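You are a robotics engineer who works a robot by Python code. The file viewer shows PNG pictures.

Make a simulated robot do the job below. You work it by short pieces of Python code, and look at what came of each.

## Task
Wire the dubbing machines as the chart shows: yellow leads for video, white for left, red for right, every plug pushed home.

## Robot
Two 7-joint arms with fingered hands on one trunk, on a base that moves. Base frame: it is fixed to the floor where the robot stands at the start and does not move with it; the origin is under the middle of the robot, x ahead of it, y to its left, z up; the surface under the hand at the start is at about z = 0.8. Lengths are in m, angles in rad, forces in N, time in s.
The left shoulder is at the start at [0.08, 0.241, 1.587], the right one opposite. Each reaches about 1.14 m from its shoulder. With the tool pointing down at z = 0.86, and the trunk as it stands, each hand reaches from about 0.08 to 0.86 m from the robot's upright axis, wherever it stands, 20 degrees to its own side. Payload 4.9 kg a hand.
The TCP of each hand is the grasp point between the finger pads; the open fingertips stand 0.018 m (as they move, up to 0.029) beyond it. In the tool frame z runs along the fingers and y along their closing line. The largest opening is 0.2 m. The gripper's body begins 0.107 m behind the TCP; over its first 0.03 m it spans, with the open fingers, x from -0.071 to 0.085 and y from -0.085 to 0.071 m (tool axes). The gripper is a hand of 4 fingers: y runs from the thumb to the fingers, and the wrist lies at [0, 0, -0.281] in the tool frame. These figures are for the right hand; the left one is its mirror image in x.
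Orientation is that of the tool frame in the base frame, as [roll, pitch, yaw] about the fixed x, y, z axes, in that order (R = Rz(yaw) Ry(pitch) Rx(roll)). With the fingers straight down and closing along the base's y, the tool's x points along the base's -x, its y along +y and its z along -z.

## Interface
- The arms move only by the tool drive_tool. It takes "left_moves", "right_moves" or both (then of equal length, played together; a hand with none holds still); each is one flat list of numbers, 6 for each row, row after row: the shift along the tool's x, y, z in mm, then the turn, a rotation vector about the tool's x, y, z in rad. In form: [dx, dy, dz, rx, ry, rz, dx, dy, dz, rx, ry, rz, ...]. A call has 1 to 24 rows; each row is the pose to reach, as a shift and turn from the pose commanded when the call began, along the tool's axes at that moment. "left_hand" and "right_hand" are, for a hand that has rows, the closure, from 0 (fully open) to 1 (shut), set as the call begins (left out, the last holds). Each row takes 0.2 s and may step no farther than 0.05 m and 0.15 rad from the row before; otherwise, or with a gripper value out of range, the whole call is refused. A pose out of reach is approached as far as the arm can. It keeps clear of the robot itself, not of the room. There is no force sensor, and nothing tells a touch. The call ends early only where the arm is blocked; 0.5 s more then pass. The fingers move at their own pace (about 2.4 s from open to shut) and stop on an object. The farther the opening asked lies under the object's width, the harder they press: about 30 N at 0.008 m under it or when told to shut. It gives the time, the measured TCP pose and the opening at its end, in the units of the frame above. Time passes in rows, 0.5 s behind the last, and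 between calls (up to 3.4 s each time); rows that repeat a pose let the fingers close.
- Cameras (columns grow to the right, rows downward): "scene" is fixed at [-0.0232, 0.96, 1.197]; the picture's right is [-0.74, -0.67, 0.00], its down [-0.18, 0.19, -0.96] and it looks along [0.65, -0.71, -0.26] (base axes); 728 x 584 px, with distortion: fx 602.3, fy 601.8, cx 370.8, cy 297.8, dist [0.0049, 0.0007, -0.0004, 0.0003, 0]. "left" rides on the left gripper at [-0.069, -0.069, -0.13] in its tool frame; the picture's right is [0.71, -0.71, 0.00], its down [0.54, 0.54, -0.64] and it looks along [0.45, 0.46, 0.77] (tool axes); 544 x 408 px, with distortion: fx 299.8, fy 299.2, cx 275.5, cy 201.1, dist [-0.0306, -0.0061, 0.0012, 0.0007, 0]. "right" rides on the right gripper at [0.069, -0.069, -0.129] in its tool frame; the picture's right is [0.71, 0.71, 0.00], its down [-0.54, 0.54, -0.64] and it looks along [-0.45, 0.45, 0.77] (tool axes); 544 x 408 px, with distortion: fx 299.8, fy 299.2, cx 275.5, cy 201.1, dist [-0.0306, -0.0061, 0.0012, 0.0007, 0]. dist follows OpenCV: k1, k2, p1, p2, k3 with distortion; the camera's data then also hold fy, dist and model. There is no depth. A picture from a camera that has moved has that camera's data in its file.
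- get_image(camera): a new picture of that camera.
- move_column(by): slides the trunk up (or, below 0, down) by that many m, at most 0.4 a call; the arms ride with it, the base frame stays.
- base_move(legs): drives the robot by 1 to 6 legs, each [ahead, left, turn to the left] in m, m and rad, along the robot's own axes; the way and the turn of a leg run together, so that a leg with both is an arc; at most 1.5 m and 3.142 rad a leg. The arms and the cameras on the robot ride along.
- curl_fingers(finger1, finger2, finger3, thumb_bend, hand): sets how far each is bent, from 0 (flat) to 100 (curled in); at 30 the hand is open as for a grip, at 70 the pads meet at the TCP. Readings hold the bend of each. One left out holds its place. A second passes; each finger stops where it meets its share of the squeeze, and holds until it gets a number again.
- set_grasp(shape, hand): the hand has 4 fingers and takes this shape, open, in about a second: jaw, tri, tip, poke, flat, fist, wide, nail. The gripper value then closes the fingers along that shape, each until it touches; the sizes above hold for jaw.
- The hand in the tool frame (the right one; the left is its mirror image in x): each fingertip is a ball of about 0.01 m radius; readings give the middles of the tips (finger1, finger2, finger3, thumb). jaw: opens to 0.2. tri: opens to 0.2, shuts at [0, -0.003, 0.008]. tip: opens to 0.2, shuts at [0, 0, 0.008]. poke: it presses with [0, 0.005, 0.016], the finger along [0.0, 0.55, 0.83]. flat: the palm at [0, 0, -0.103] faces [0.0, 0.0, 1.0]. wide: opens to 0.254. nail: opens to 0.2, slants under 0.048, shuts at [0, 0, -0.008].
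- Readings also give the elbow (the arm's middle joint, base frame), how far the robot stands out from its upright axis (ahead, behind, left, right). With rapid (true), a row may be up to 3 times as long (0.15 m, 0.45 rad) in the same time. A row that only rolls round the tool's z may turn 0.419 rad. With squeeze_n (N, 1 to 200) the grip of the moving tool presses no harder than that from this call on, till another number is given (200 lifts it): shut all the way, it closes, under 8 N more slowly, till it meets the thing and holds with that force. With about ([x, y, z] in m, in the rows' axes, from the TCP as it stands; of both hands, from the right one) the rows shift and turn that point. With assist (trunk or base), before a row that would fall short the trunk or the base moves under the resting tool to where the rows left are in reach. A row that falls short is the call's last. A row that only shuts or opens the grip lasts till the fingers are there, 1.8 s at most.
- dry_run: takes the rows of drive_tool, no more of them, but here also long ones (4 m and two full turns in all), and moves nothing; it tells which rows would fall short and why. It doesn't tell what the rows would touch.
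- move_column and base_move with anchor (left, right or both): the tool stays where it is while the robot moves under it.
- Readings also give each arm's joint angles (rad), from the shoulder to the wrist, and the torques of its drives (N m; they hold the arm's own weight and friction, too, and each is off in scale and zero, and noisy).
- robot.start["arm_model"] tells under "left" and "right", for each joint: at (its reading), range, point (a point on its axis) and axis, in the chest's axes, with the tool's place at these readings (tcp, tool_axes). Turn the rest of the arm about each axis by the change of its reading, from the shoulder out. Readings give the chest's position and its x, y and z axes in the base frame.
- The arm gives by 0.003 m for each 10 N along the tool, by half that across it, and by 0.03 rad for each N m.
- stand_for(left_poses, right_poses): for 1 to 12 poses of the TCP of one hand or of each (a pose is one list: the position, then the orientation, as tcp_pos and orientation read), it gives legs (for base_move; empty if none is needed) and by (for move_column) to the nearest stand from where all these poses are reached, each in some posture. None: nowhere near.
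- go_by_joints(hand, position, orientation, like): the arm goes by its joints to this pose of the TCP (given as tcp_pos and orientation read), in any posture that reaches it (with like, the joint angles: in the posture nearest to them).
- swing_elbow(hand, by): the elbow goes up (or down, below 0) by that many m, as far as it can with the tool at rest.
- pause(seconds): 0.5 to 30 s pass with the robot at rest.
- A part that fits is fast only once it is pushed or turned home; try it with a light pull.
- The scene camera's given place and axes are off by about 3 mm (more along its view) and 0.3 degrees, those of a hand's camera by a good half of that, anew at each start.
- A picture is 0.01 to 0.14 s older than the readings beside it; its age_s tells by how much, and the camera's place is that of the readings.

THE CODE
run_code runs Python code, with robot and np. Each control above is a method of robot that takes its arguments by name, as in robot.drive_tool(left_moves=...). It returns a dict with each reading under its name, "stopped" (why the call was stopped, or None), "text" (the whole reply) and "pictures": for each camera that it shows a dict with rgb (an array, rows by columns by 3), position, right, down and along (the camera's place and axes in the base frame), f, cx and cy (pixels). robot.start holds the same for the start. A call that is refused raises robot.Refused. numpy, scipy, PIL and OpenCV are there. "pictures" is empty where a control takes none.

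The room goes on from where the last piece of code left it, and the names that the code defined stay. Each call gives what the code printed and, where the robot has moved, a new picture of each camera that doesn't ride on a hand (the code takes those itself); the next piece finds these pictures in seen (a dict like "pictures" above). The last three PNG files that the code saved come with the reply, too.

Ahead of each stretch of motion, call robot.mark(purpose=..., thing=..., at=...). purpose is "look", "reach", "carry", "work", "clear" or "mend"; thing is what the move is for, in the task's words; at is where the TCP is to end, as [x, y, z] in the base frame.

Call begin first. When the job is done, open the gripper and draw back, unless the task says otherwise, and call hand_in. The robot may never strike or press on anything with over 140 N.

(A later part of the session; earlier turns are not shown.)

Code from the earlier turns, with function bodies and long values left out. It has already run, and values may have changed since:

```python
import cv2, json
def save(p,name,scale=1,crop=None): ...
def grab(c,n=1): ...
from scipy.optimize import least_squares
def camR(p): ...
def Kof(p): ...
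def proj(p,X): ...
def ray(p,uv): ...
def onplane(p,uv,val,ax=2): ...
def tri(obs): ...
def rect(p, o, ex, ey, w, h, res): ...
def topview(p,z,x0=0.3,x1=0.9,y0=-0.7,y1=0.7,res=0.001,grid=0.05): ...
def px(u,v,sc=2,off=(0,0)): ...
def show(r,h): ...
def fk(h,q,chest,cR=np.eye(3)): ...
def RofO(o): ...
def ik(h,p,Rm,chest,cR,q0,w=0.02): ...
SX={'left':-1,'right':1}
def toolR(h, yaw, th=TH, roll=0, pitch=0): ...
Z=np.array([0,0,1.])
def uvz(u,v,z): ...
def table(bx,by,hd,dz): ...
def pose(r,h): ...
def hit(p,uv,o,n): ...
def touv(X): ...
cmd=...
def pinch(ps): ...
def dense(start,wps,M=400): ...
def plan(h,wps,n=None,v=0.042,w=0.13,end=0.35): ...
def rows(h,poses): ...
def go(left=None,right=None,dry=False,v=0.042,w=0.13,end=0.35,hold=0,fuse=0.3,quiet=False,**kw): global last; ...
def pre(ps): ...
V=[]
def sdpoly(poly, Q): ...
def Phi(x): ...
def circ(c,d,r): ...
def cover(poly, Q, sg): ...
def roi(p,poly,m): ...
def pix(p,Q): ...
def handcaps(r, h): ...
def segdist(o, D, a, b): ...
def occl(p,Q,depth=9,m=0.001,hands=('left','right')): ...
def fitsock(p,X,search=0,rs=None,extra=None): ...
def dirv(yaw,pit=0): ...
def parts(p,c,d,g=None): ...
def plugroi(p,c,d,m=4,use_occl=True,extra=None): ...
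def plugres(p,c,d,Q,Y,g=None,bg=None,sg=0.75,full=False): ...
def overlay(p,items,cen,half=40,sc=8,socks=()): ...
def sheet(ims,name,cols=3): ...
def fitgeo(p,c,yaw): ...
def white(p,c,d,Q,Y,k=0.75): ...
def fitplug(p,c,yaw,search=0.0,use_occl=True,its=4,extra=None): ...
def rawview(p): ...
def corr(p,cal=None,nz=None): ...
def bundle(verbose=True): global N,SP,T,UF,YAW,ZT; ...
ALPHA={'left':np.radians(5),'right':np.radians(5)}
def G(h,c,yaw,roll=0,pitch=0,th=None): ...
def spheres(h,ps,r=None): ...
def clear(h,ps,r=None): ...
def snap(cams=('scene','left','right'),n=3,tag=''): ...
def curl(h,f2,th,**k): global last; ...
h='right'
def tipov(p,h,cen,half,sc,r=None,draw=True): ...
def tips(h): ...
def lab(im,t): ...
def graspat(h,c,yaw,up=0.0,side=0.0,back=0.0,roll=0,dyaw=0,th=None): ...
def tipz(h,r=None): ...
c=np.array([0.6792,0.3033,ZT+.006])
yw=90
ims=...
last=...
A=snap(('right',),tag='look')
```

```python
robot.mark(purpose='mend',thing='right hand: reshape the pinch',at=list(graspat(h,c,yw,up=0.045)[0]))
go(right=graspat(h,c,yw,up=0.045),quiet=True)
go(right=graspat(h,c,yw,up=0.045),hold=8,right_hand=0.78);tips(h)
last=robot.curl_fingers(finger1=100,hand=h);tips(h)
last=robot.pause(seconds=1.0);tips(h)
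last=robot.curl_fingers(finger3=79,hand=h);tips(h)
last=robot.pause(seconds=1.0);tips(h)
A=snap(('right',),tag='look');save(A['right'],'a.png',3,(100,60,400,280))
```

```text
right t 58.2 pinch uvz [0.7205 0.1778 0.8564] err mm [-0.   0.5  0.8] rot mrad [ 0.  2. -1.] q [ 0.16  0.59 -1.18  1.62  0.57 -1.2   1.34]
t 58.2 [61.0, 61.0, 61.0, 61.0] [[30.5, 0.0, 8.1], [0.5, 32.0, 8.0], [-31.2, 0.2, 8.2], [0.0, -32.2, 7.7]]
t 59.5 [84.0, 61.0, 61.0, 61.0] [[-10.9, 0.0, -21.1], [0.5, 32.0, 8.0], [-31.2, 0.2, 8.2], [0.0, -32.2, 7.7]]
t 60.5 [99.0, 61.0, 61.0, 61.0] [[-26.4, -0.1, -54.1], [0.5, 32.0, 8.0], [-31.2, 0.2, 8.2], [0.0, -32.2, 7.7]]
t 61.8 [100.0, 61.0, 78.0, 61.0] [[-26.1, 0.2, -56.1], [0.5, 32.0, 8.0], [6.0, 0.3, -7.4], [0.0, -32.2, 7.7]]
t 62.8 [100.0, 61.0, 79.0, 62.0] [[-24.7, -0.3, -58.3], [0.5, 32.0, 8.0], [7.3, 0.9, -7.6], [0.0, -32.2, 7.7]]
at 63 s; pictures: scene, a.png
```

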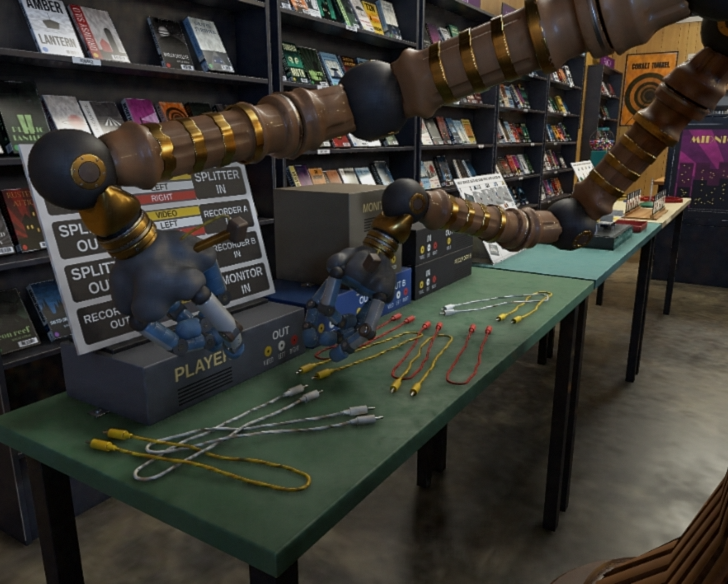

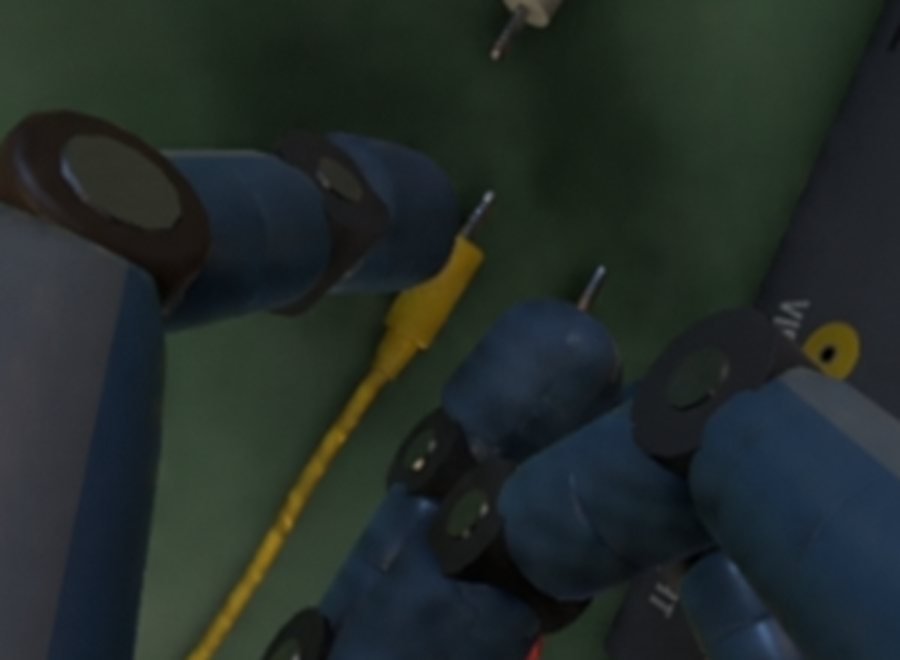

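```python
ALPHA['right']=0.0;PIN=np.array([0,0,0.008]);TH=np.radians(33)
robot.mark(purpose='reach',thing='yellow lead for Player OUT to Splitter IN, first plug',at=list(graspat(h,c,yw)[0]))
curl(h,65,65,finger3=80.5)
go(right=graspat(h,c,yw,up=0.012),hold=1);tips(h);tipz(h)
A=snap(tag='look')
for cam in('scene','left','right'):
    f=fitplug(A[cam],c,np.radians(90),0)
    print(cam,f and (f[0],np.degrees(f[1]).round(1),round(f[2],2),round(f[3],2)))
save(A['right'],'a.png',3,(100,60,400,280))
```

```text
right t 63.8 bend [100.0, 65.0, 80.0, 66.0] f2 [ 0.4 22.7  7.9] th [  0.4 -17.5   4.9] gap 20.3 f3 [ 8.9  0.2 -9.5]
right t 64.9 pinch uvz [0.7214 0.1765 0.822 ] err mm [ 0.9 -0.8 -0.6] rot mrad [ 3. -1. -2.] q [ 0.13  0.64 -1.17  1.47  0.77 -1.18  1.22]
t 64.9 [100.0, 65.0, 80.0, 66.0] [[-24.7, -0.3, -58.3], [0.4, 22.7, 7.9], [8.9, 0.2, -9.5], [0.4, -17.5, 4.9]]
tip heights mm f2 23.7 th 26.2
scene (array([0.6782, 0.3047, 0.8046]), np.float64(89.1), np.float64(0.91), 0.89)
left (array([0.6783, 0.3046, 0.8046]), np.float64(90.0), np.float64(0.92), 0.88)
right (array([0.6784, 0.3028, 0.8046]), np.float64(90.4), np.float64(0.8), 0.4)
at 65 s; pictures: scene, a.png
```

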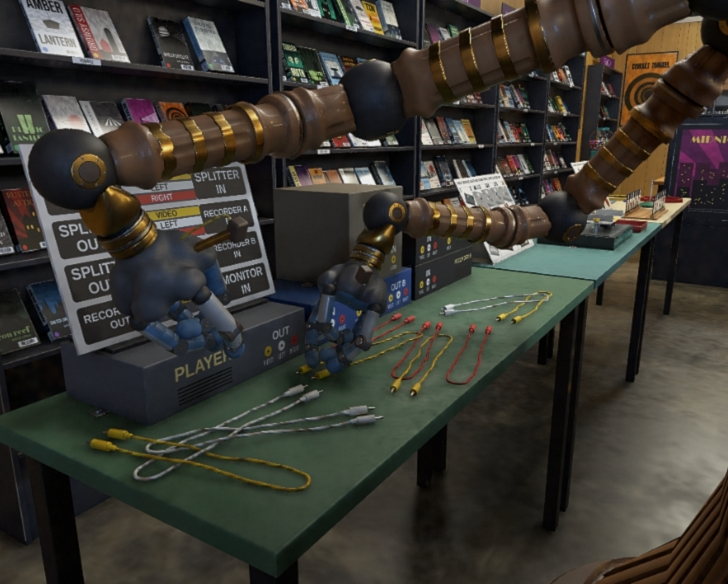

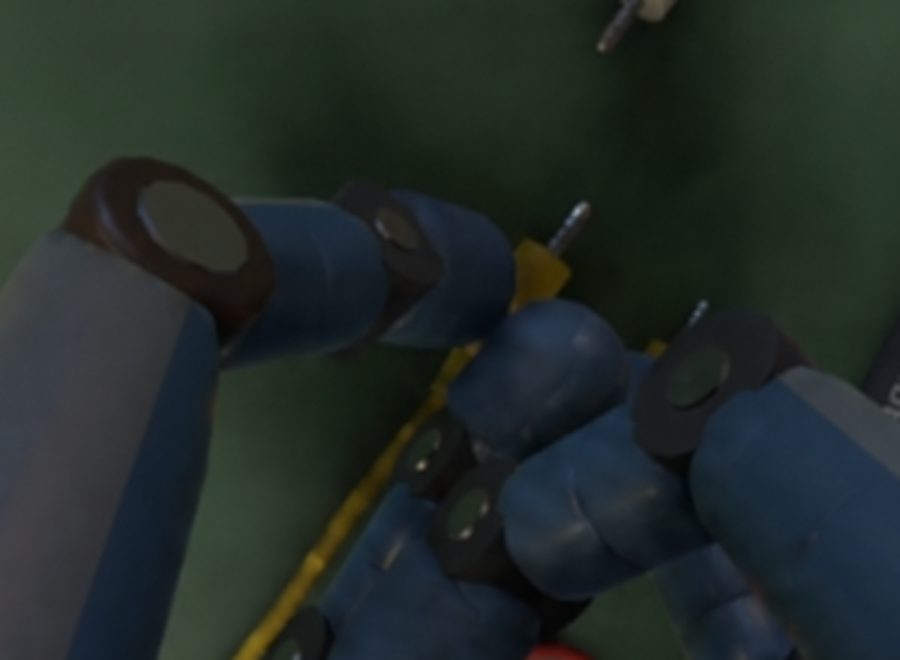

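```python
ALPHA['right']=np.radians(3.5);PIN=np.array([0,0.0025,0.0064]);c=np.array([0.6783,0.3043,ZT+.006])
go(right=graspat(h,c,yw,up=-0.002),hold=1,fuse=0,v=0.012);tips(h);tipz(h);print(last['right_joint torques'])
B0=snap(tag='down')
sheet([tipov(B[k],h,c+[0,0,dz],hf,sc) for B in(B0,) for k,hf,sc,dz in(('right',62,4,0),('left',50,5,0),('scene',31,8,.01))],'a.png')
```

```text
right t 66.2 pinch uvz [0.7199 0.1795 0.8122] err mm [0.1 1.  3.5] rot mrad [  3. -11.   2.] q [ 0.13  0.6  -1.18  1.5   0.66 -1.15  1.27]
t 66.2 [100.0, 66.0, 80.0, 70.0] [[-24.7, -0.3, -58.3], [2.4, 20.6, 7.9], [8.9, 0.2, -9.5], [-0.3, -14.4, 0.7]]
tip heights mm f2 14.8 th 17.1
[-0.68, 20.79, 4.83, 7.06, 0.19, -0.68, 0.19]
at 66 s; pictures: scene, a.png
```

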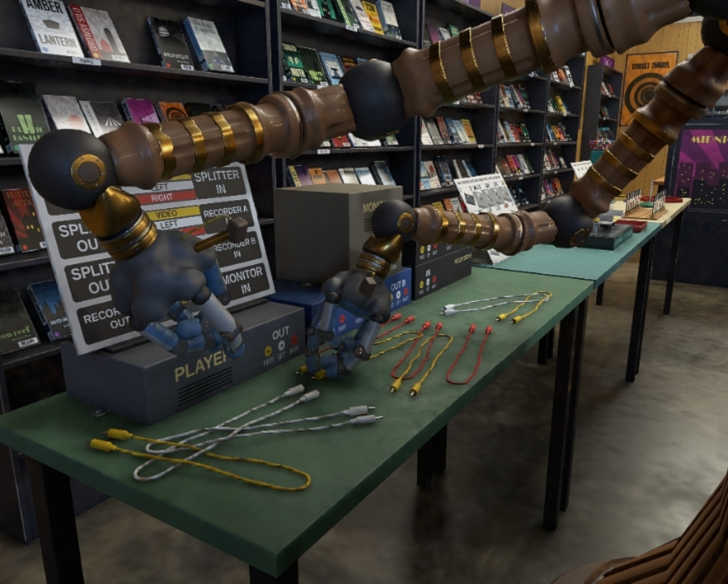

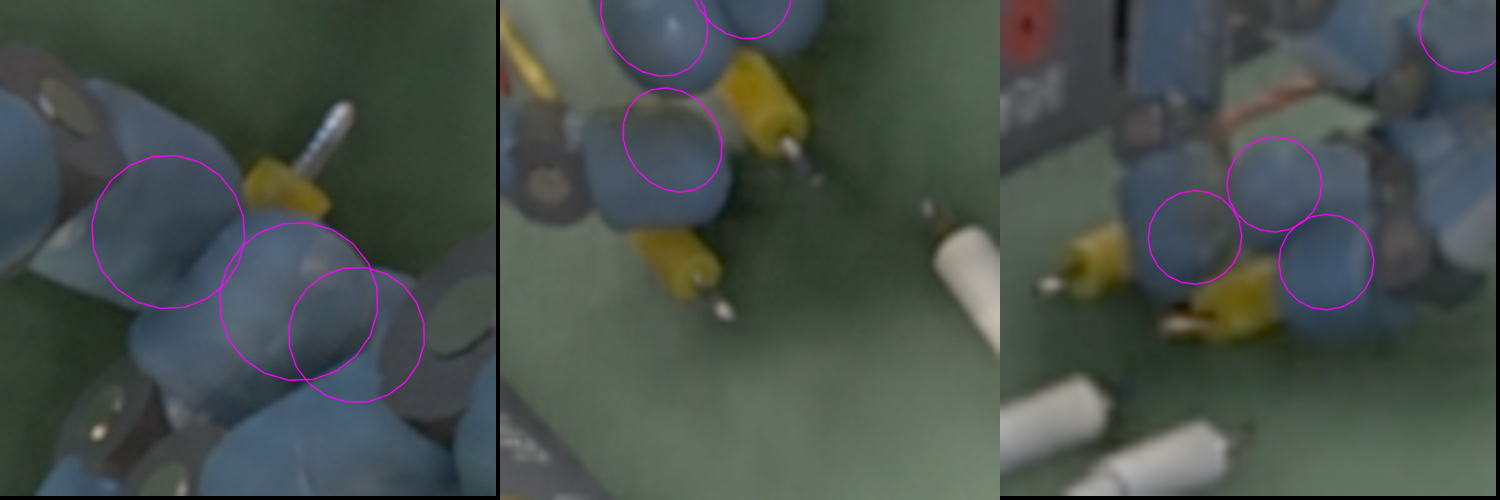

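```python
go(right=graspat(h,c,yw,up=-0.0005),fuse=0);tips(h);tipz(h);print(last['right_joint torques'])
curl(h,71,69);tips(h);tipz(h);print(last['right_joint torques'])
B1=snap(tag='shut')
sheet([tipov(B[k],h,c+[0,0,dz],hf,sc) for B in(B1,) for k,hf,sc,dz in(('right',62,4,0),('left',50,5,0),('scene',31,8,.01))],'a.png')
```

```text
right t 66.9 pinch uvz [0.7204 0.18   0.8145] err mm [0.6 1.5 4.3] rot mrad [  3. -11.   3.] q [ 0.12  0.6  -1.18  1.5   0.66 -1.15  1.27]
t 66.9 [100.0, 65.0, 80.0, 68.0] [[-24.7, -0.3, -58.3], [-1.0, 23.1, 8.3], [10.3, -0.4, -10.2], [0.1, -15.1, -3.1]]
tip heights mm f2 15.0 th 22.8
[1.53, 23.07, 6.3, 6.34, -0.25, -0.87, 0.12]
right t 68.2 bend [100.0, 68.0, 80.0, 70.0] f2 [ 0.6 14.6  8.6] th [ 0.  -6.5  2.4] gap 2.0 f3 [ 11.2   1.5 -11.1]
t 68.2 [100.0, 68.0, 80.0, 70.0] [[-24.7, -0.3, -58.3], [0.6, 14.6, 8.6], [11.2, 1.5, -11.1], [0.0, -6.5, 2.4]]
tip heights mm f2 13.8 th 17.4
[-2.2, 21.52, 5.03, 8.32, 0.44, 0.19, 0.14]
at 68 s; pictures: scene, a.png
```

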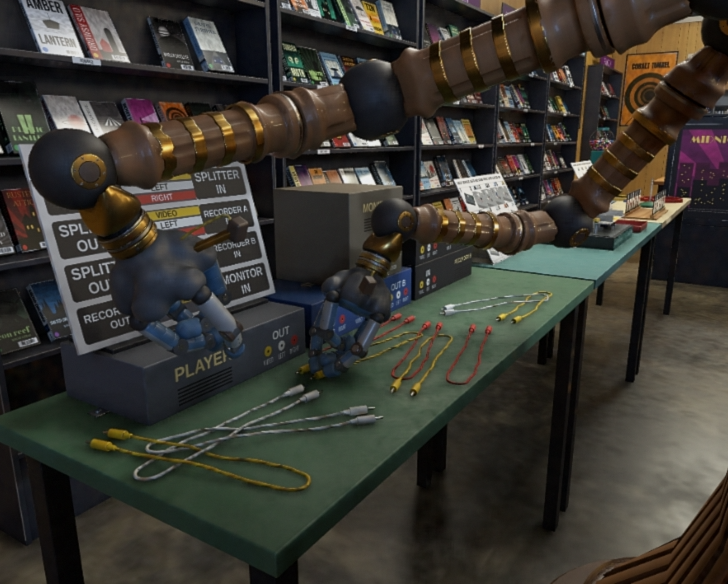

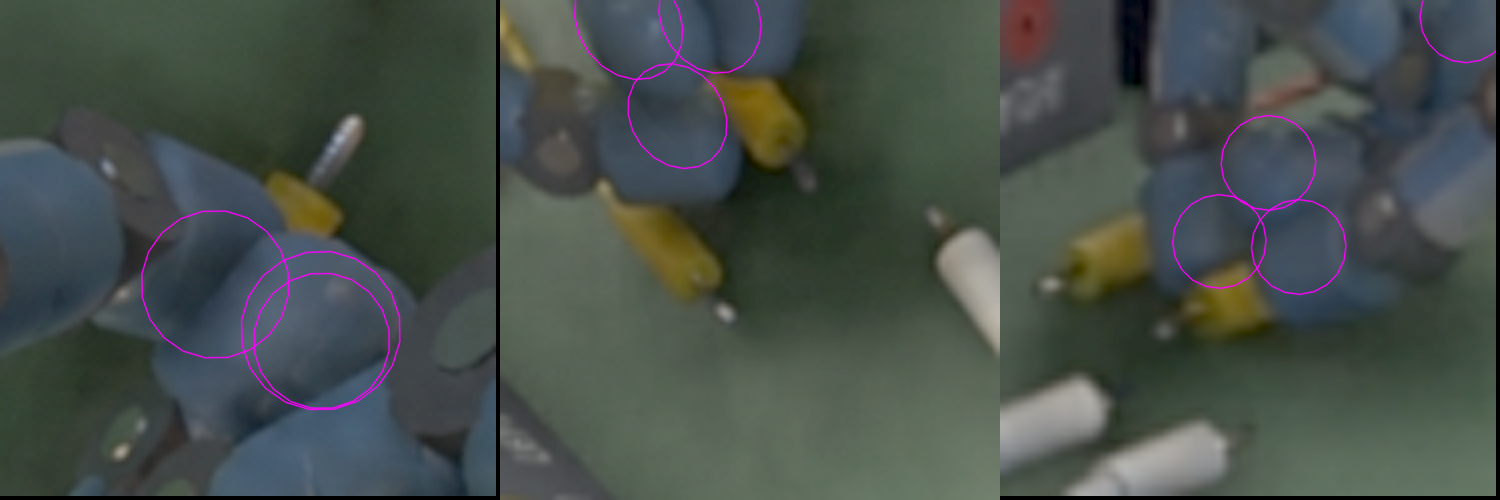

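```python
go(right=graspat(h,c,yw,up=0.016),fuse=0,v=0.008);tips(h);tipz(h);print(last['right_joint torques'])
B2=snap(tag='lift')
sheet([tipov(B[k],h,c+[0,0,dz],hf,sc,draw=False) for B in(B2,) for k,hf,sc,dz in(('right',62,4,0.012),('left',50,5,0),('scene',31,8,.015))],'a.png')
```

```text
right t 69.6 pinch uvz [0.7202 0.1795 0.8266] err mm [ 0.4  1.  -0.1] rot mrad [-7. -5.  1.] q [ 0.12  0.61 -1.17  1.52  0.67 -1.18  1.28]
t 69.6 [100.0, 69.0, 81.0, 71.0] [[-24.7, -0.3, -58.3], [-3.7, 9.5, 9.4], [10.8, 3.1, -11.6], [0.0, -6.0, 0.7]]
tip heights mm f2 23.8 th 32.2
[-0.5, 27.08, 9.19, 10.85, 0.2, 1.24, 0.03]
at 70 s; pictures: scene, a.png
```

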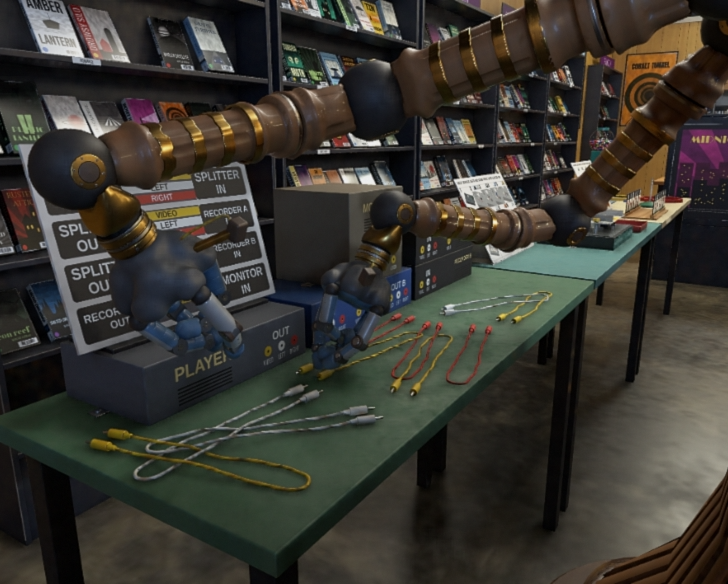

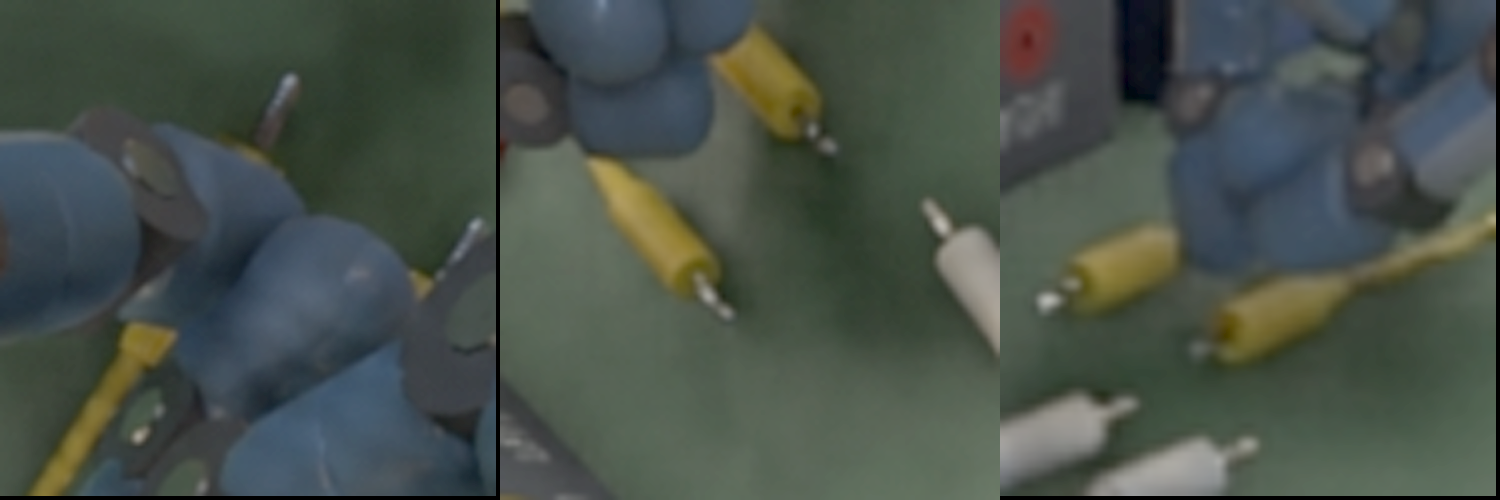

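```python
gg=graspat(h,c+[-0.01,0,0],yw,up=0.085)
robot.mark(purpose='mend',thing='right hand: reshape the pinch',at=list(gg[0]))
go(right=gg,quiet=True)
last=robot.set_grasp(shape='poke',hand=h);tips(h)
last=robot.pause(seconds=1.0);tips(h)
A=snap(tag='poke');cen=pinch(cmd[h])
sheet([tipov(A['right'],h,cen,200,2),tipov(A['scene'],h,cen+[0,-.03,.05],80,5)],'a.png')
```

```text
t 72.4 [76.0, 75.0, 75.0, 75.0] [[30.8, 3.0, -38.2], [0.6, 32.8, -35.3], [-33.1, 0.1, -37.6], [-0.7, 1.1, 8.4]]
t 73.4 [75.0, 75.0, 75.0, 80.0] [[33.5, -0.4, -37.9], [0.3, 34.0, -38.8], [-33.9, -0.2, -39.4], [0.1, 0.6, 8.2]]
at 73 s; pictures: scene, a.png
```

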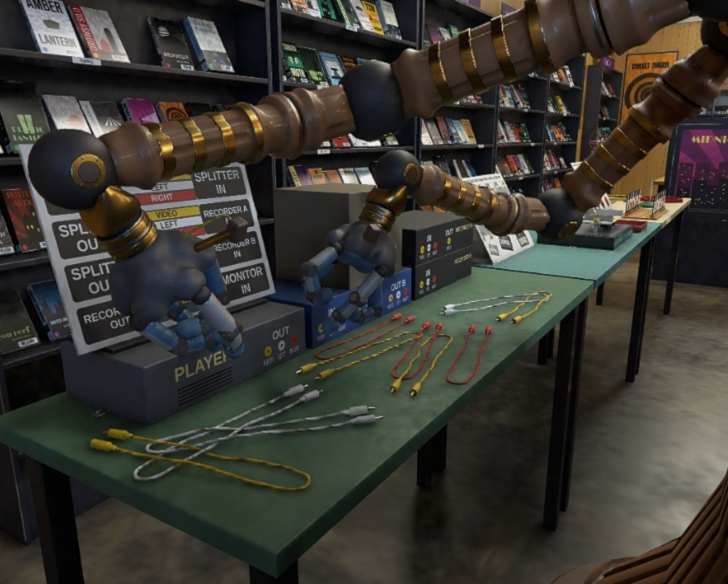

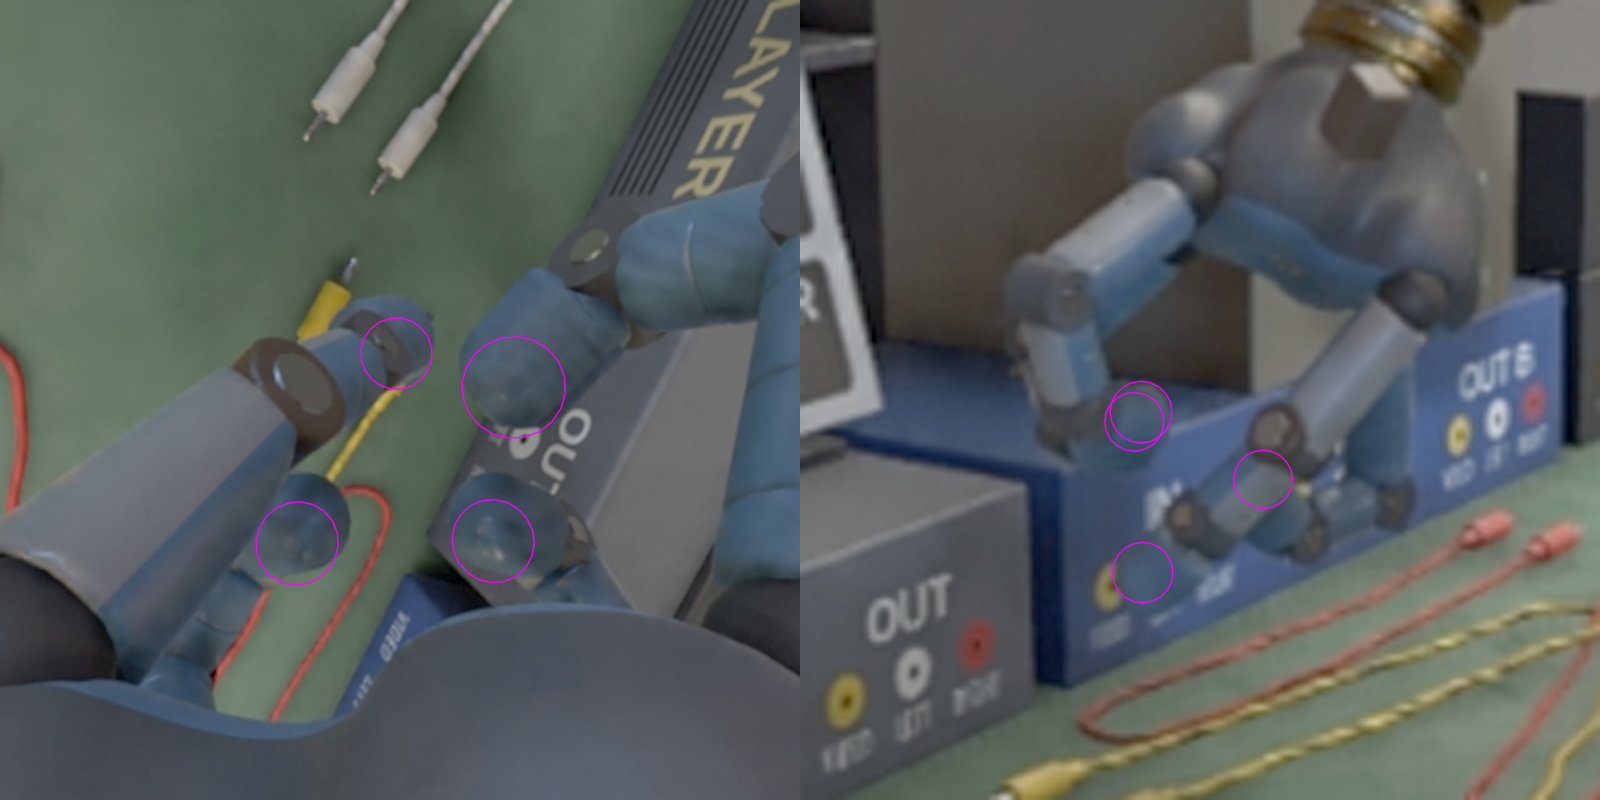

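```python
def camtool(h):
    p=[q for q in V if q['cam']==h][0];q=corr(p);pp,Rm=pose(p['read'],h);Rc=Rm.T@camR(q)
    return dict(q,position=Rm.T@(q['position']-pp),right=Rc[:,0],down=Rc[:,1],along=Rc[:,2])
CT={h:camtool(h) for h in cmd}
for k in CT: print(CT[k]['position'],CT[k]['along'])
def disc(h,uv,finger,off):
    # hinge disc on the camera side of thumb (3) or finger1 (0)
    X=onplane(CT[h],uv,SX[h]*off,0) if finger==3 else onplane(CT[h],uv,-off,1)
    return np.round(np.array([-X[1] if finger==3 else X[0]*SX[h],X[2]])*1e3,1)
for nm,hh,fi,kn,j2,tip in [('th30','left',3,(1040,160),(975,20),(110,8)),('f1 30','left',0,(58,160),(118,22),(110,8)),('f1 55','left',0,(203,215),(352,180),(47,8)),('th62','left',3,(826,249),(666,257),(30.5,7.7)),('f1 72dyn','left',0,(308,275),(455,270),(13,-3)),('f1 100','left',0,(431,376),(589,466),(-24.6,-57.4)),('th65b','left',3,(787,273),(648,273),(19,4.4)),('th62','right',3,(272,250),(436,250),(29.7,7.7)),('f1 100','right',0,(665,372),(512,460),(-25,-58))]:
    a=disc(hh,px(*kn),fi,0.0125);b=disc(hh,px(*j2),fi,0.011);t=np.array(tip)
    sl=lambda p,q:round(float(np.degrees(np.arctan2(p[0]-q[0],q[1]-p[1]))))
    print(nm,a,b,t,'L',np.linalg.norm(a-b).round(1),np.linalg.norm(b-t).round(1),'slants',sl(a,b),sl(b,t))
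```

```text
[-0.067  -0.0679 -0.1268] [0.4563 0.4541 0.7653]
[ 0.0688 -0.0709 -0.1322] [-0.4532  0.457   0.7654]
th30 [ 92.4 -58.1] [106.7 -17.6] [110   8] L 43.0 25.8 slants -19 -7
f1 30 [ 92.  -57.8] [106.4 -19.1] [110   8] L 41.3 27.3 slants -20 -8
f1 55 [ 77.7 -50.1] [65.3 -9.7] [47  8] L 42.3 25.5 slants 17 46
th62 [ 69.  -47.5] [ 45.1 -14.1] [30.5  7.7] L 41.1 26.2 slants 36 34
f1 72dyn [ 62.6 -47.1] [ 38.9 -11.6] [13 -3] L 42.7 27.3 slants 34 72
f1 100 [ 39. -50.] [ -0.9 -41.9] [-24.6 -57.4] L 40.7 28.3 slants 79 123
th65b [ 62.9 -46.7] [ 40.3 -14.6] [19.   4.4] L 39.3 28.5 slants 35 48
th62 [ 72.2 -51.1] [ 47.6 -13. ] [29.7  7.7] L 45.4 27.4 slants 33 41
f1 100 [ 38.6 -49.5] [ -2.6 -41.1] [-25 -58] L 42.0 28.1 slants 78 127
at 73 s; pictures: none, as the robot has not moved
```

```python
last=robot.curl_fingers(finger1=100,finger2=55,thumb_bend=76,hand=h);tips(h)
for i in range(2): last=robot.pause(seconds=1.0);tips(h)
A=snap(tag='asym');cen=pinch(cmd[h])
sheet([tipov(A['right'],h,cen,200,2),tipov(A['scene'],h,cen+[0,-.03,.05],80,5)],'a.png')
```

```text
t 74.7 [81.0, 77.0, 75.0, 78.0] [[11.7, 0.5, -31.3], [-0.1, 20.7, -26.9], [-33.9, -0.2, -39.4], [-0.3, -3.2, 4.5]]
t 75.7 [89.0, 69.0, 75.0, 77.0] [[-9.0, 0.1, -37.0], [-0.1, 28.1, -11.1], [-33.9, -0.2, -39.4], [-0.8, 3.1, -0.6]]
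t 76.7 [100.0, 59.0, 75.0, 77.0] [[-25.4, 0.7, -57.5], [-0.1, 41.3, 3.2], [-33.1, -0.8, -38.2], [0.3, 3.3, 0.0]]
at 77 s; pictures: scene, a.png
```

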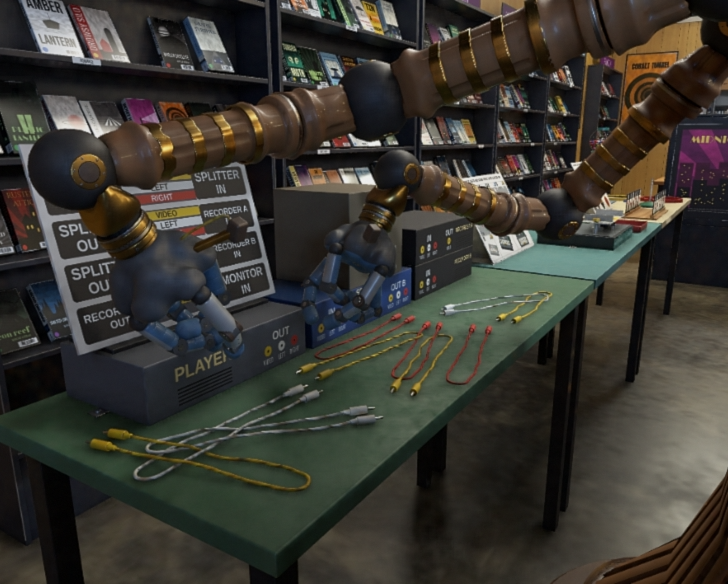

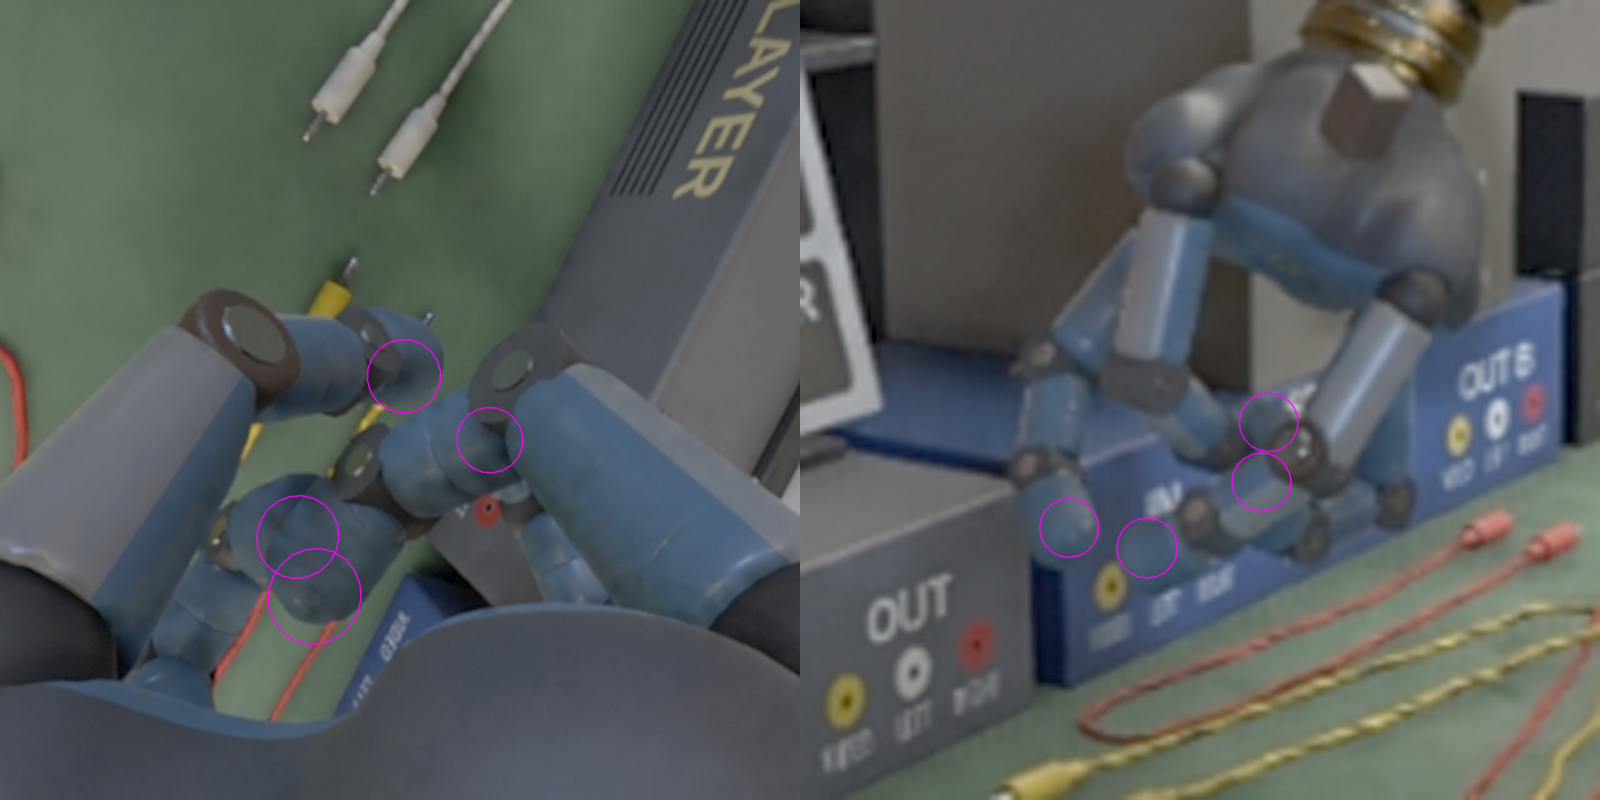

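```python
def handcaps(r,h):
    tp=np.array(r[h+'_fingertips']);s=SX[h];o=[]
    for i,e in enumerate([np.array([s,0,0.]),np.array([0,1.,0]),np.array([-s,0,0.]),np.array([0,-1.,0])]):
        rt=tp[i]@e;zt=tp[i][2];b=np.array([0.058,-0.107]);k=0.4 if zt>-0.004 else 0.65
        def ch(q):
            a=np.cumsum([q[0],q[1],k*q[1]]);Ls=np.array([0.0605,0.0415,0.027])
            return b+np.cumsum(np.c_[-np.sin(a),np.cos(a)]*Ls[:,None],0)
        q=least_squares(lambda q:ch(q)[-1]-[rt,zt],[0,0.7]).x;J=np.vstack([b,ch(q)])
        J3=[e*j[0]+Z*j[1] for j in J]
        o+=[(J3[0],J3[1],0.013),(J3[1],J3[2],0.012),(J3[2],J3[3],0.012)]
    o.append((np.array([0,0,-0.125]),np.array([0,0,-0.125]),0.0))
    return o
for cam in('scene','left','right'):
    f=fitplug(A[cam],c+[-0.004,0,0],np.radians(90),0.004 if cam!='right' else 0)
    print(cam,f and (f[0],np.degrees(f[1]).round(1),round(f[2],2),round(f[3],2)))
    if cam=='scene': fs=f
c=fs[0];yw=np.degrees(fs[1])
ALPHA['right']=np.radians(14);PIN=np.array([0,0.0193,0.004]);TH=np.radians(26)
g=graspat(h,c,yw,up=0.001,side=0.0015)
print(clear(h,g),[ (np.round(a*1e3),np.round(b*1e3)) for a,b,_ in handcaps(last,h)[6:9]])
go(right=[graspat(h,c,yw,up=0.02,side=.0015),g],dry=True);
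```

```text
scene (array([0.6747, 0.3028, 0.8046]), np.float64(94.6), np.float64(0.94), 1.0)
left (array([0.6744, 0.3041, 0.8046]), np.float64(95.8), np.float64(0.94), 1.0)
right (array([0.6743, 0.3042, 0.8046]), np.float64(94.7), np.float64(0.95), 0.51)
{'table': (1.1, 39)} [(array([ -58.,    0., -107.]), array([-91.,   0., -57.])), (array([-91.,   0., -57.]), array([-59.,   0., -31.])), (array([-59.,   0., -31.]), array([-33.,   0., -38.]))]
4 rows; every row is in reach
right fingertips at the last pose, as now bent (base frame): [[0.644, 0.249, 0.849], [0.695, 0.297, 0.817], [0.649, 0.25, 0.829], [0.657, 0.297, 0.811]]
at 77 s; pictures: scene
```

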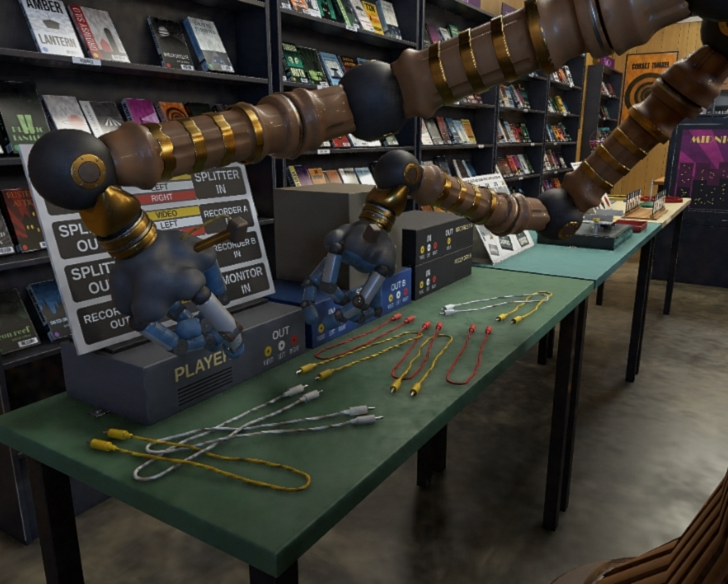

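```python
robot.mark(purpose='reach',thing='yellow lead for Player OUT to Splitter IN, first plug',at=list(g[0]))
last=robot.curl_fingers(finger2=57,hand=h);tips(h)
go(right=graspat(h,c,yw,up=0.014,side=.0015));tips(h);tipz(h);print(last['right_joint torques'])
go(right=g,hold=1,fuse=0,v=0.012);tips(h);tipz(h);print(last['right_joint torques'])
B0=snap(tag='down')
sheet([tipov(B[k],h,c+[0,0,dz],hf,sc) for B in(B0,) for k,hf,sc,dz in(('right',62,4,0),('left',50,5,0),('scene',31,8,.01))],'a.png')
```

```text
t 77.6 [100.0, 56.0, 75.0, 77.0] [[-25.4, 0.7, -57.5], [0.2, 44.5, 8.4], [-33.1, -0.8, -38.2], [0.3, 3.3, 0.0]]
right t 78.7 pinch uvz [0.7133 0.1779 0.8232] err mm [-1.6  0.2 -1.4] rot mrad [4. 0. 1.] q [ 0.09  0.61 -1.26  1.59  0.44 -1.26  1.41]
t 78.7 [100.0, 56.0, 75.0, 77.0] [[-25.8, -0.4, -56.6], [0.2, 44.5, 8.4], [-34.5, 0.4, -39.5], [0.3, 3.3, 0.0]]
tip heights mm f2 26.3 th 24.7
[-0.16, 25.76, 8.78, 11.05, -0.33, 0.93, 0.05]
right t 79.5 pinch uvz [0.7163 0.1788 0.8112] err mm [ 1.4  1.1 -0.4] rot mrad [4. 0. 1.] q [ 0.09  0.61 -1.26  1.56  0.44 -1.23  1.4 ]
t 79.5 [100.0, 56.0, 75.0, 77.0] [[-25.8, -0.4, -56.6], [0.2, 44.5, 8.4], [-34.5, 0.4, -39.5], [0.3, 3.3, 0.0]]
tip heights mm f2 14.3 th 12.7
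[-0.47, 25.05, 8.89, 11.14, -0.32, 1.04, 0.11]
at 80 s; pictures: scene, a.png
```

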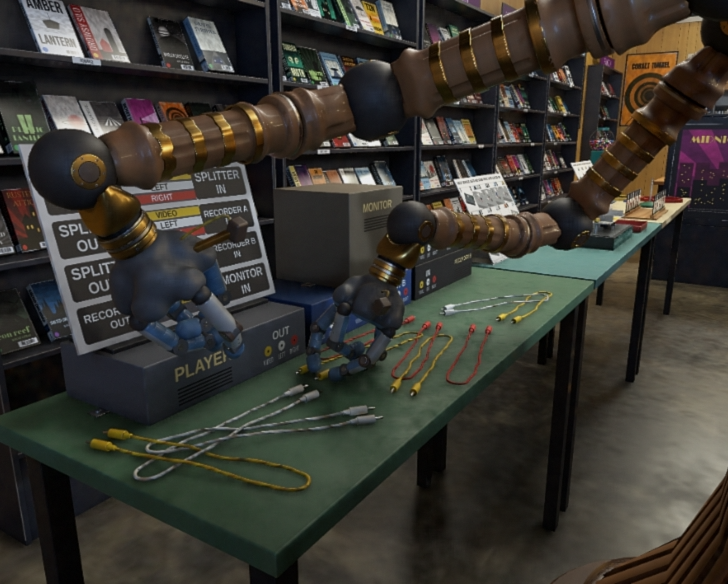

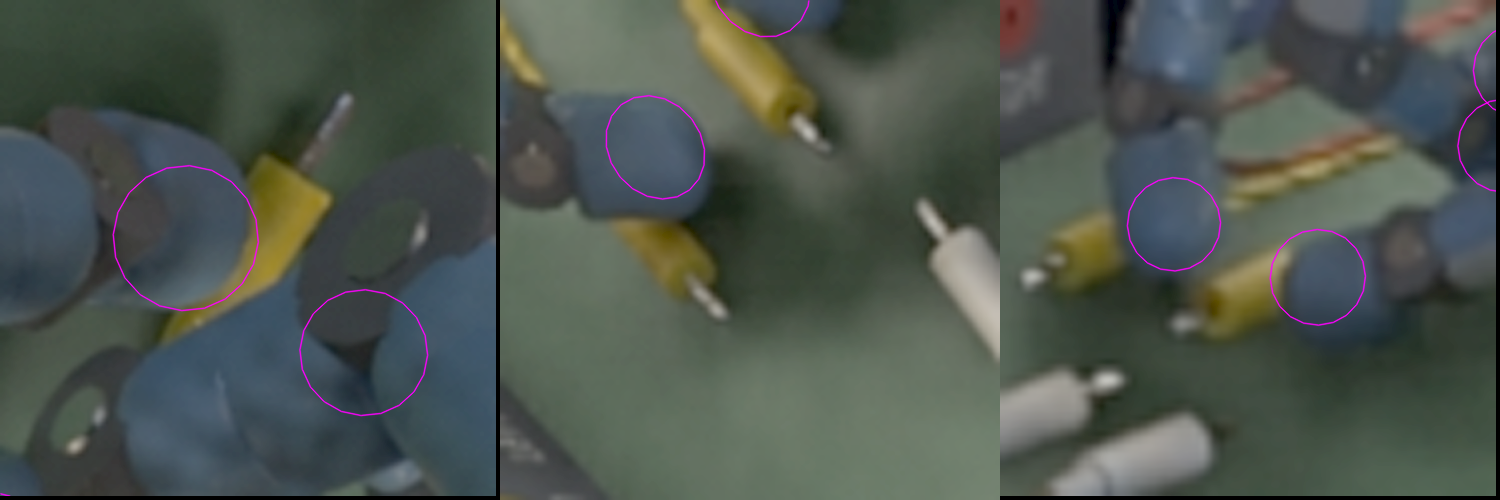

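```python
go(right=graspat(h,c,yw,up=-0.0015,side=.0015),fuse=0);tips(h);tipz(h);print(last['right_joint torques'])
```

```text
right t 80.2 pinch uvz [0.7157 0.1786 0.8114] err mm [0.9 0.9 2.3] rot mrad [0. 2. 2.] q [ 0.08  0.61 -1.26  1.56  0.44 -1.24  1.4 ]
t 80.2 [100.0, 56.0, 76.0, 77.0] [[-25.8, -0.4, -56.6], [0.2, 44.5, 8.4], [-34.5, 0.4, -39.5], [0.2, 3.4, -1.4]]
tip heights mm f2 14.4 th 14.1
[-1.02, 24.61, 8.21, 9.49, -0.15, 0.91, 0.1]
at 80 s; pictures: scene
```

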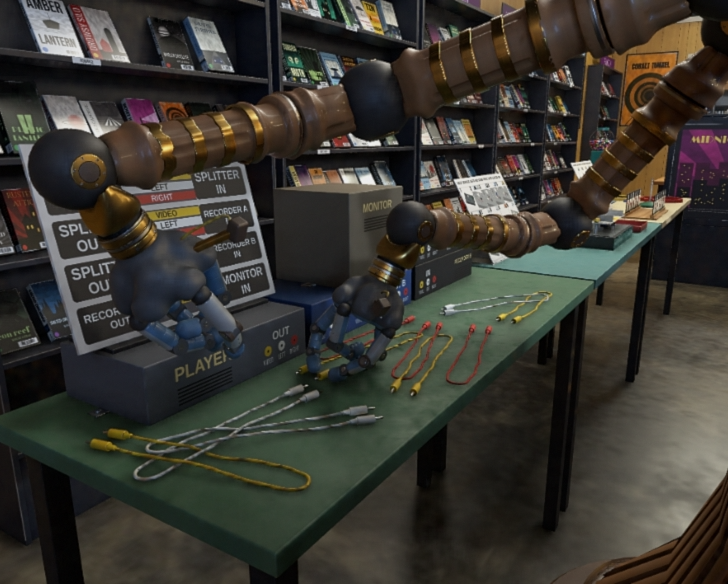

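```python
last=robot.curl_fingers(finger2=64,hand=h);tips(h);tipz(h);print(last['right_joint torques'])
B1=snap(tag='shut')
sheet([tipov(B[k],h,c+[0,0,dz],hf,sc) for B in(B1,) for k,hf,sc,dz in(('right',62,4,0),('left',50,5,0),('scene',31,8,.01))],'a.png')
```

```text
t 81.5 [100.0, 58.0, 75.0, 77.0] [[-25.8, -0.4, -56.6], [0.4, 35.5, 12.9], [-34.5, 0.4, -39.5], [-0.3, 3.7, -0.1]]
tip heights mm f2 14.1 th 17.6
[-2.85, 16.71, 3.29, 7.34, 1.47, -0.37, 0.23]
at 81 s; pictures: scene, a.png
```

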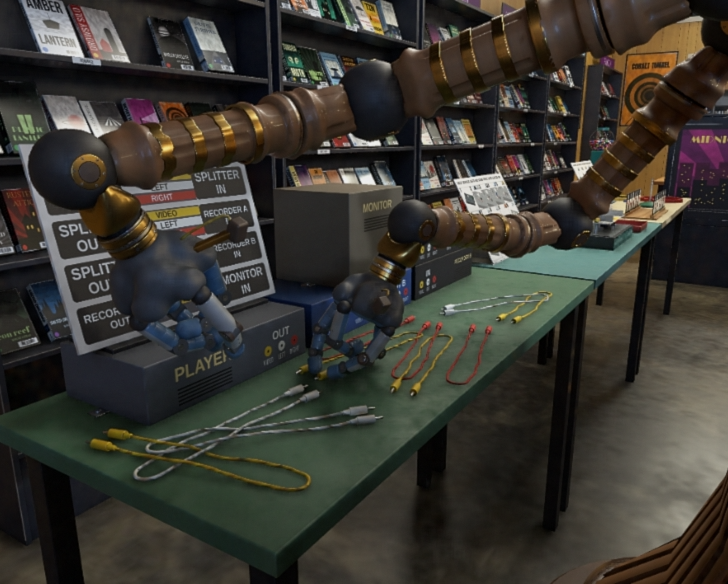

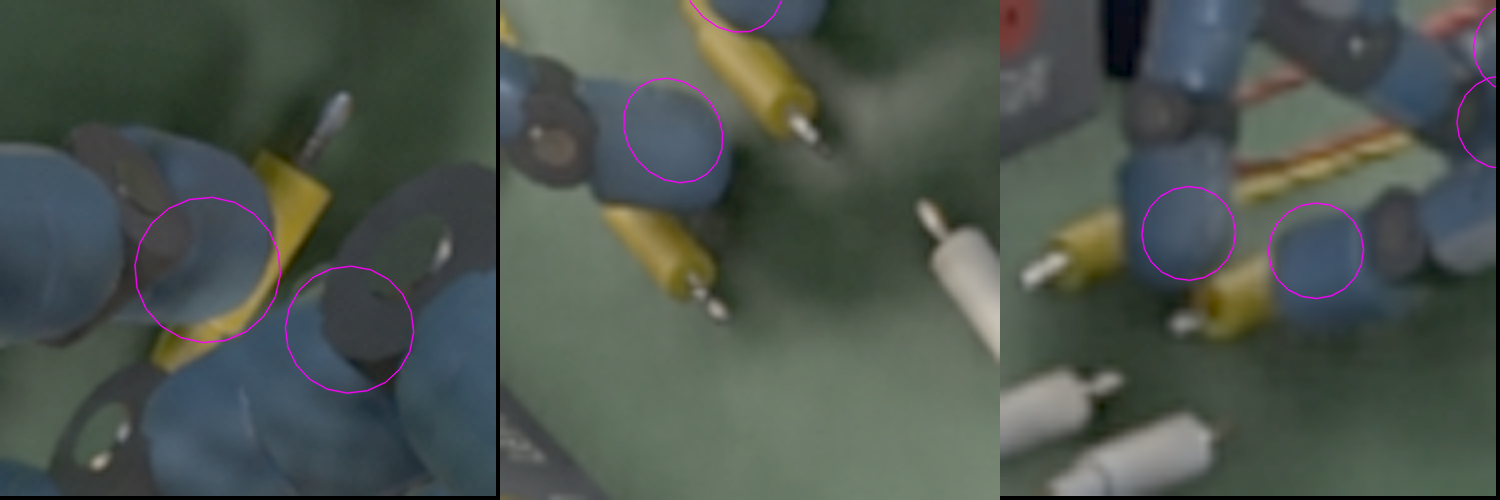

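```python
last=robot.curl_fingers(finger2=57,hand=h);tips(h)
ALPHA['right']=np.radians(17)
go(right=graspat(h,c,yw,up=0.0015,side=.001),fuse=0);tips(h);tipz(h);print(last['right_joint torques'])
last=robot.curl_fingers(finger2=62,hand=h);tips(h);tipz(h);print(last['right_joint torques'])
B1=snap(tag='shut')
sheet([tipov(B[k],h,c+[0,0,dz],hf,sc) for B in(B1,) for k,hf,sc,dz in(('right',62,4,0),('left',50,5,0),('scene',31,8,.01))],'a.png')
```

```text
t 82.8 [100.0, 55.0, 75.0, 77.0] [[-25.8, -0.4, -56.6], [0.8, 43.4, 14.6], [-34.5, 0.4, -39.5], [-0.3, 3.7, -0.1]]
right t 83.5 pinch uvz [0.7161 0.1774 0.8139] err mm [ 0.7 -0.2  1.6] rot mrad [ 3. -8. -1.] q [ 0.08  0.59 -1.28  1.58  0.35 -1.24  1.44]
t 83.5 [100.0, 58.0, 75.0, 77.0] [[-25.8, -0.4, -56.6], [-2.0, 38.1, 9.6], [-34.5, 0.4, -39.5], [-0.3, 3.7, -0.1]]
tip heights mm f2 14.7 th 14.4
[0.2, 23.46, 8.14, 9.27, -0.24, 0.19, 0.15]
t 84.8 [100.0, 63.0, 75.0, 78.0] [[-25.8, -0.4, -56.6], [1.9, 27.2, 7.6], [-34.5, 0.4, -39.5], [-0.1, 4.0, -4.2]]
tip heights mm f2 14.5 th 17.6
[-1.37, 23.39, 7.68, 10.05, -0.02, 0.83, 0.05]
at 85 s; pictures: scene, a.png
```

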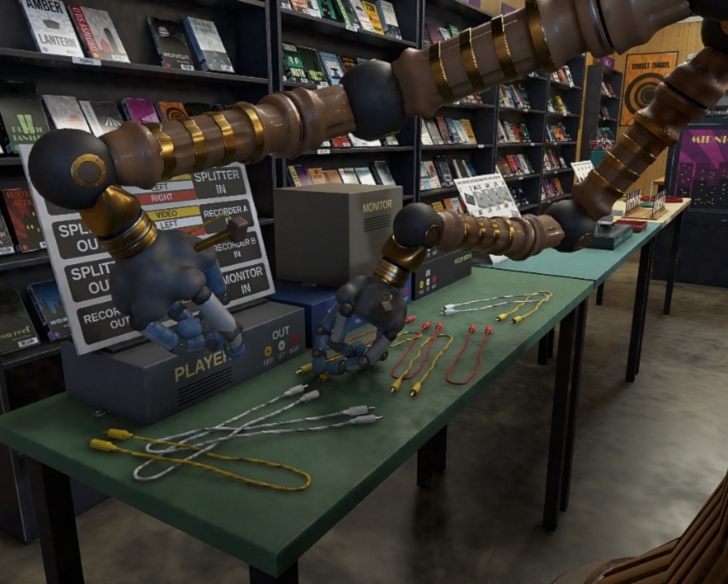

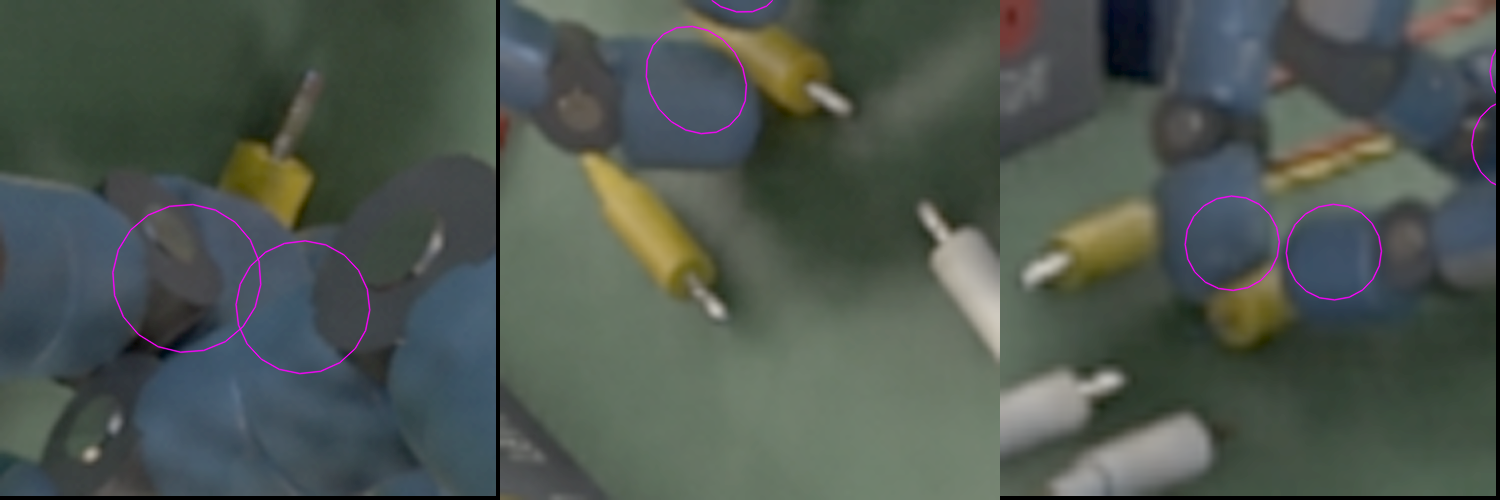

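```python
robot.mark(purpose='mend',thing='yellow lead, first plug: grip anew',at=list(g[0]))
ALPHA['right']=0.0;PIN=np.array([0,0,0.008])
last=robot.curl_fingers(finger2=57,hand=h)
go(right=[(cmd[h][0]+[0,0,.015],cmd[h][1]),graspat(h,c+[-0.005,0,0],105,up=0.03)],quiet=True)
curl(h,64.5,64.5)
last=robot.pause(seconds=0.5);tips(h)
A=snap(tag='look')
for cam in('scene','left','right'):
    f=fitplug(A[cam],c+[-0.005,0,0],np.radians(108),0.004 if cam!='right' else 0)
    print(cam,f and (f[0],np.degrees(f[1]).round(1),round(f[2],2),round(f[3],2)))
    if cam=='scene': fs=f
sheet([overlay(A[k],[(fs[0],dirv(fs[1]))],c+[0,0,dz],hf,sc) for k,hf,sc,dz in(('right',83,3,0),('left',50,5,0),('scene',31,8,.01))],'a.png')
```

```text
right t 89.0 bend [100.0, 63.0, 75.0, 64.0] f2 [-0.2 28.4  8.5] th [  0.3 -22.5   5.3] gap 31.0 f3 [-34.5   0.4 -39.5]
t 89.5 [100.0, 64.0, 75.0, 64.0] [[-25.8, -0.4, -56.6], [0.3, 25.1, 8.3], [-34.5, 0.4, -39.5], [0.3, -22.5, 5.3]]
scene (array([0.6726, 0.3037, 0.8046]), np.float64(97.7), np.float64(0.95), 1.0)
left (array([0.6634, 0.3055, 0.8046]), np.float64(101.6), np.float64(0.93), 1.0)
right (array([0.6733, 0.3033, 0.8046]), np.float64(99.7), np.float64(0.96), 0.56)
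at 90 s; pictures: scene, a.png
```

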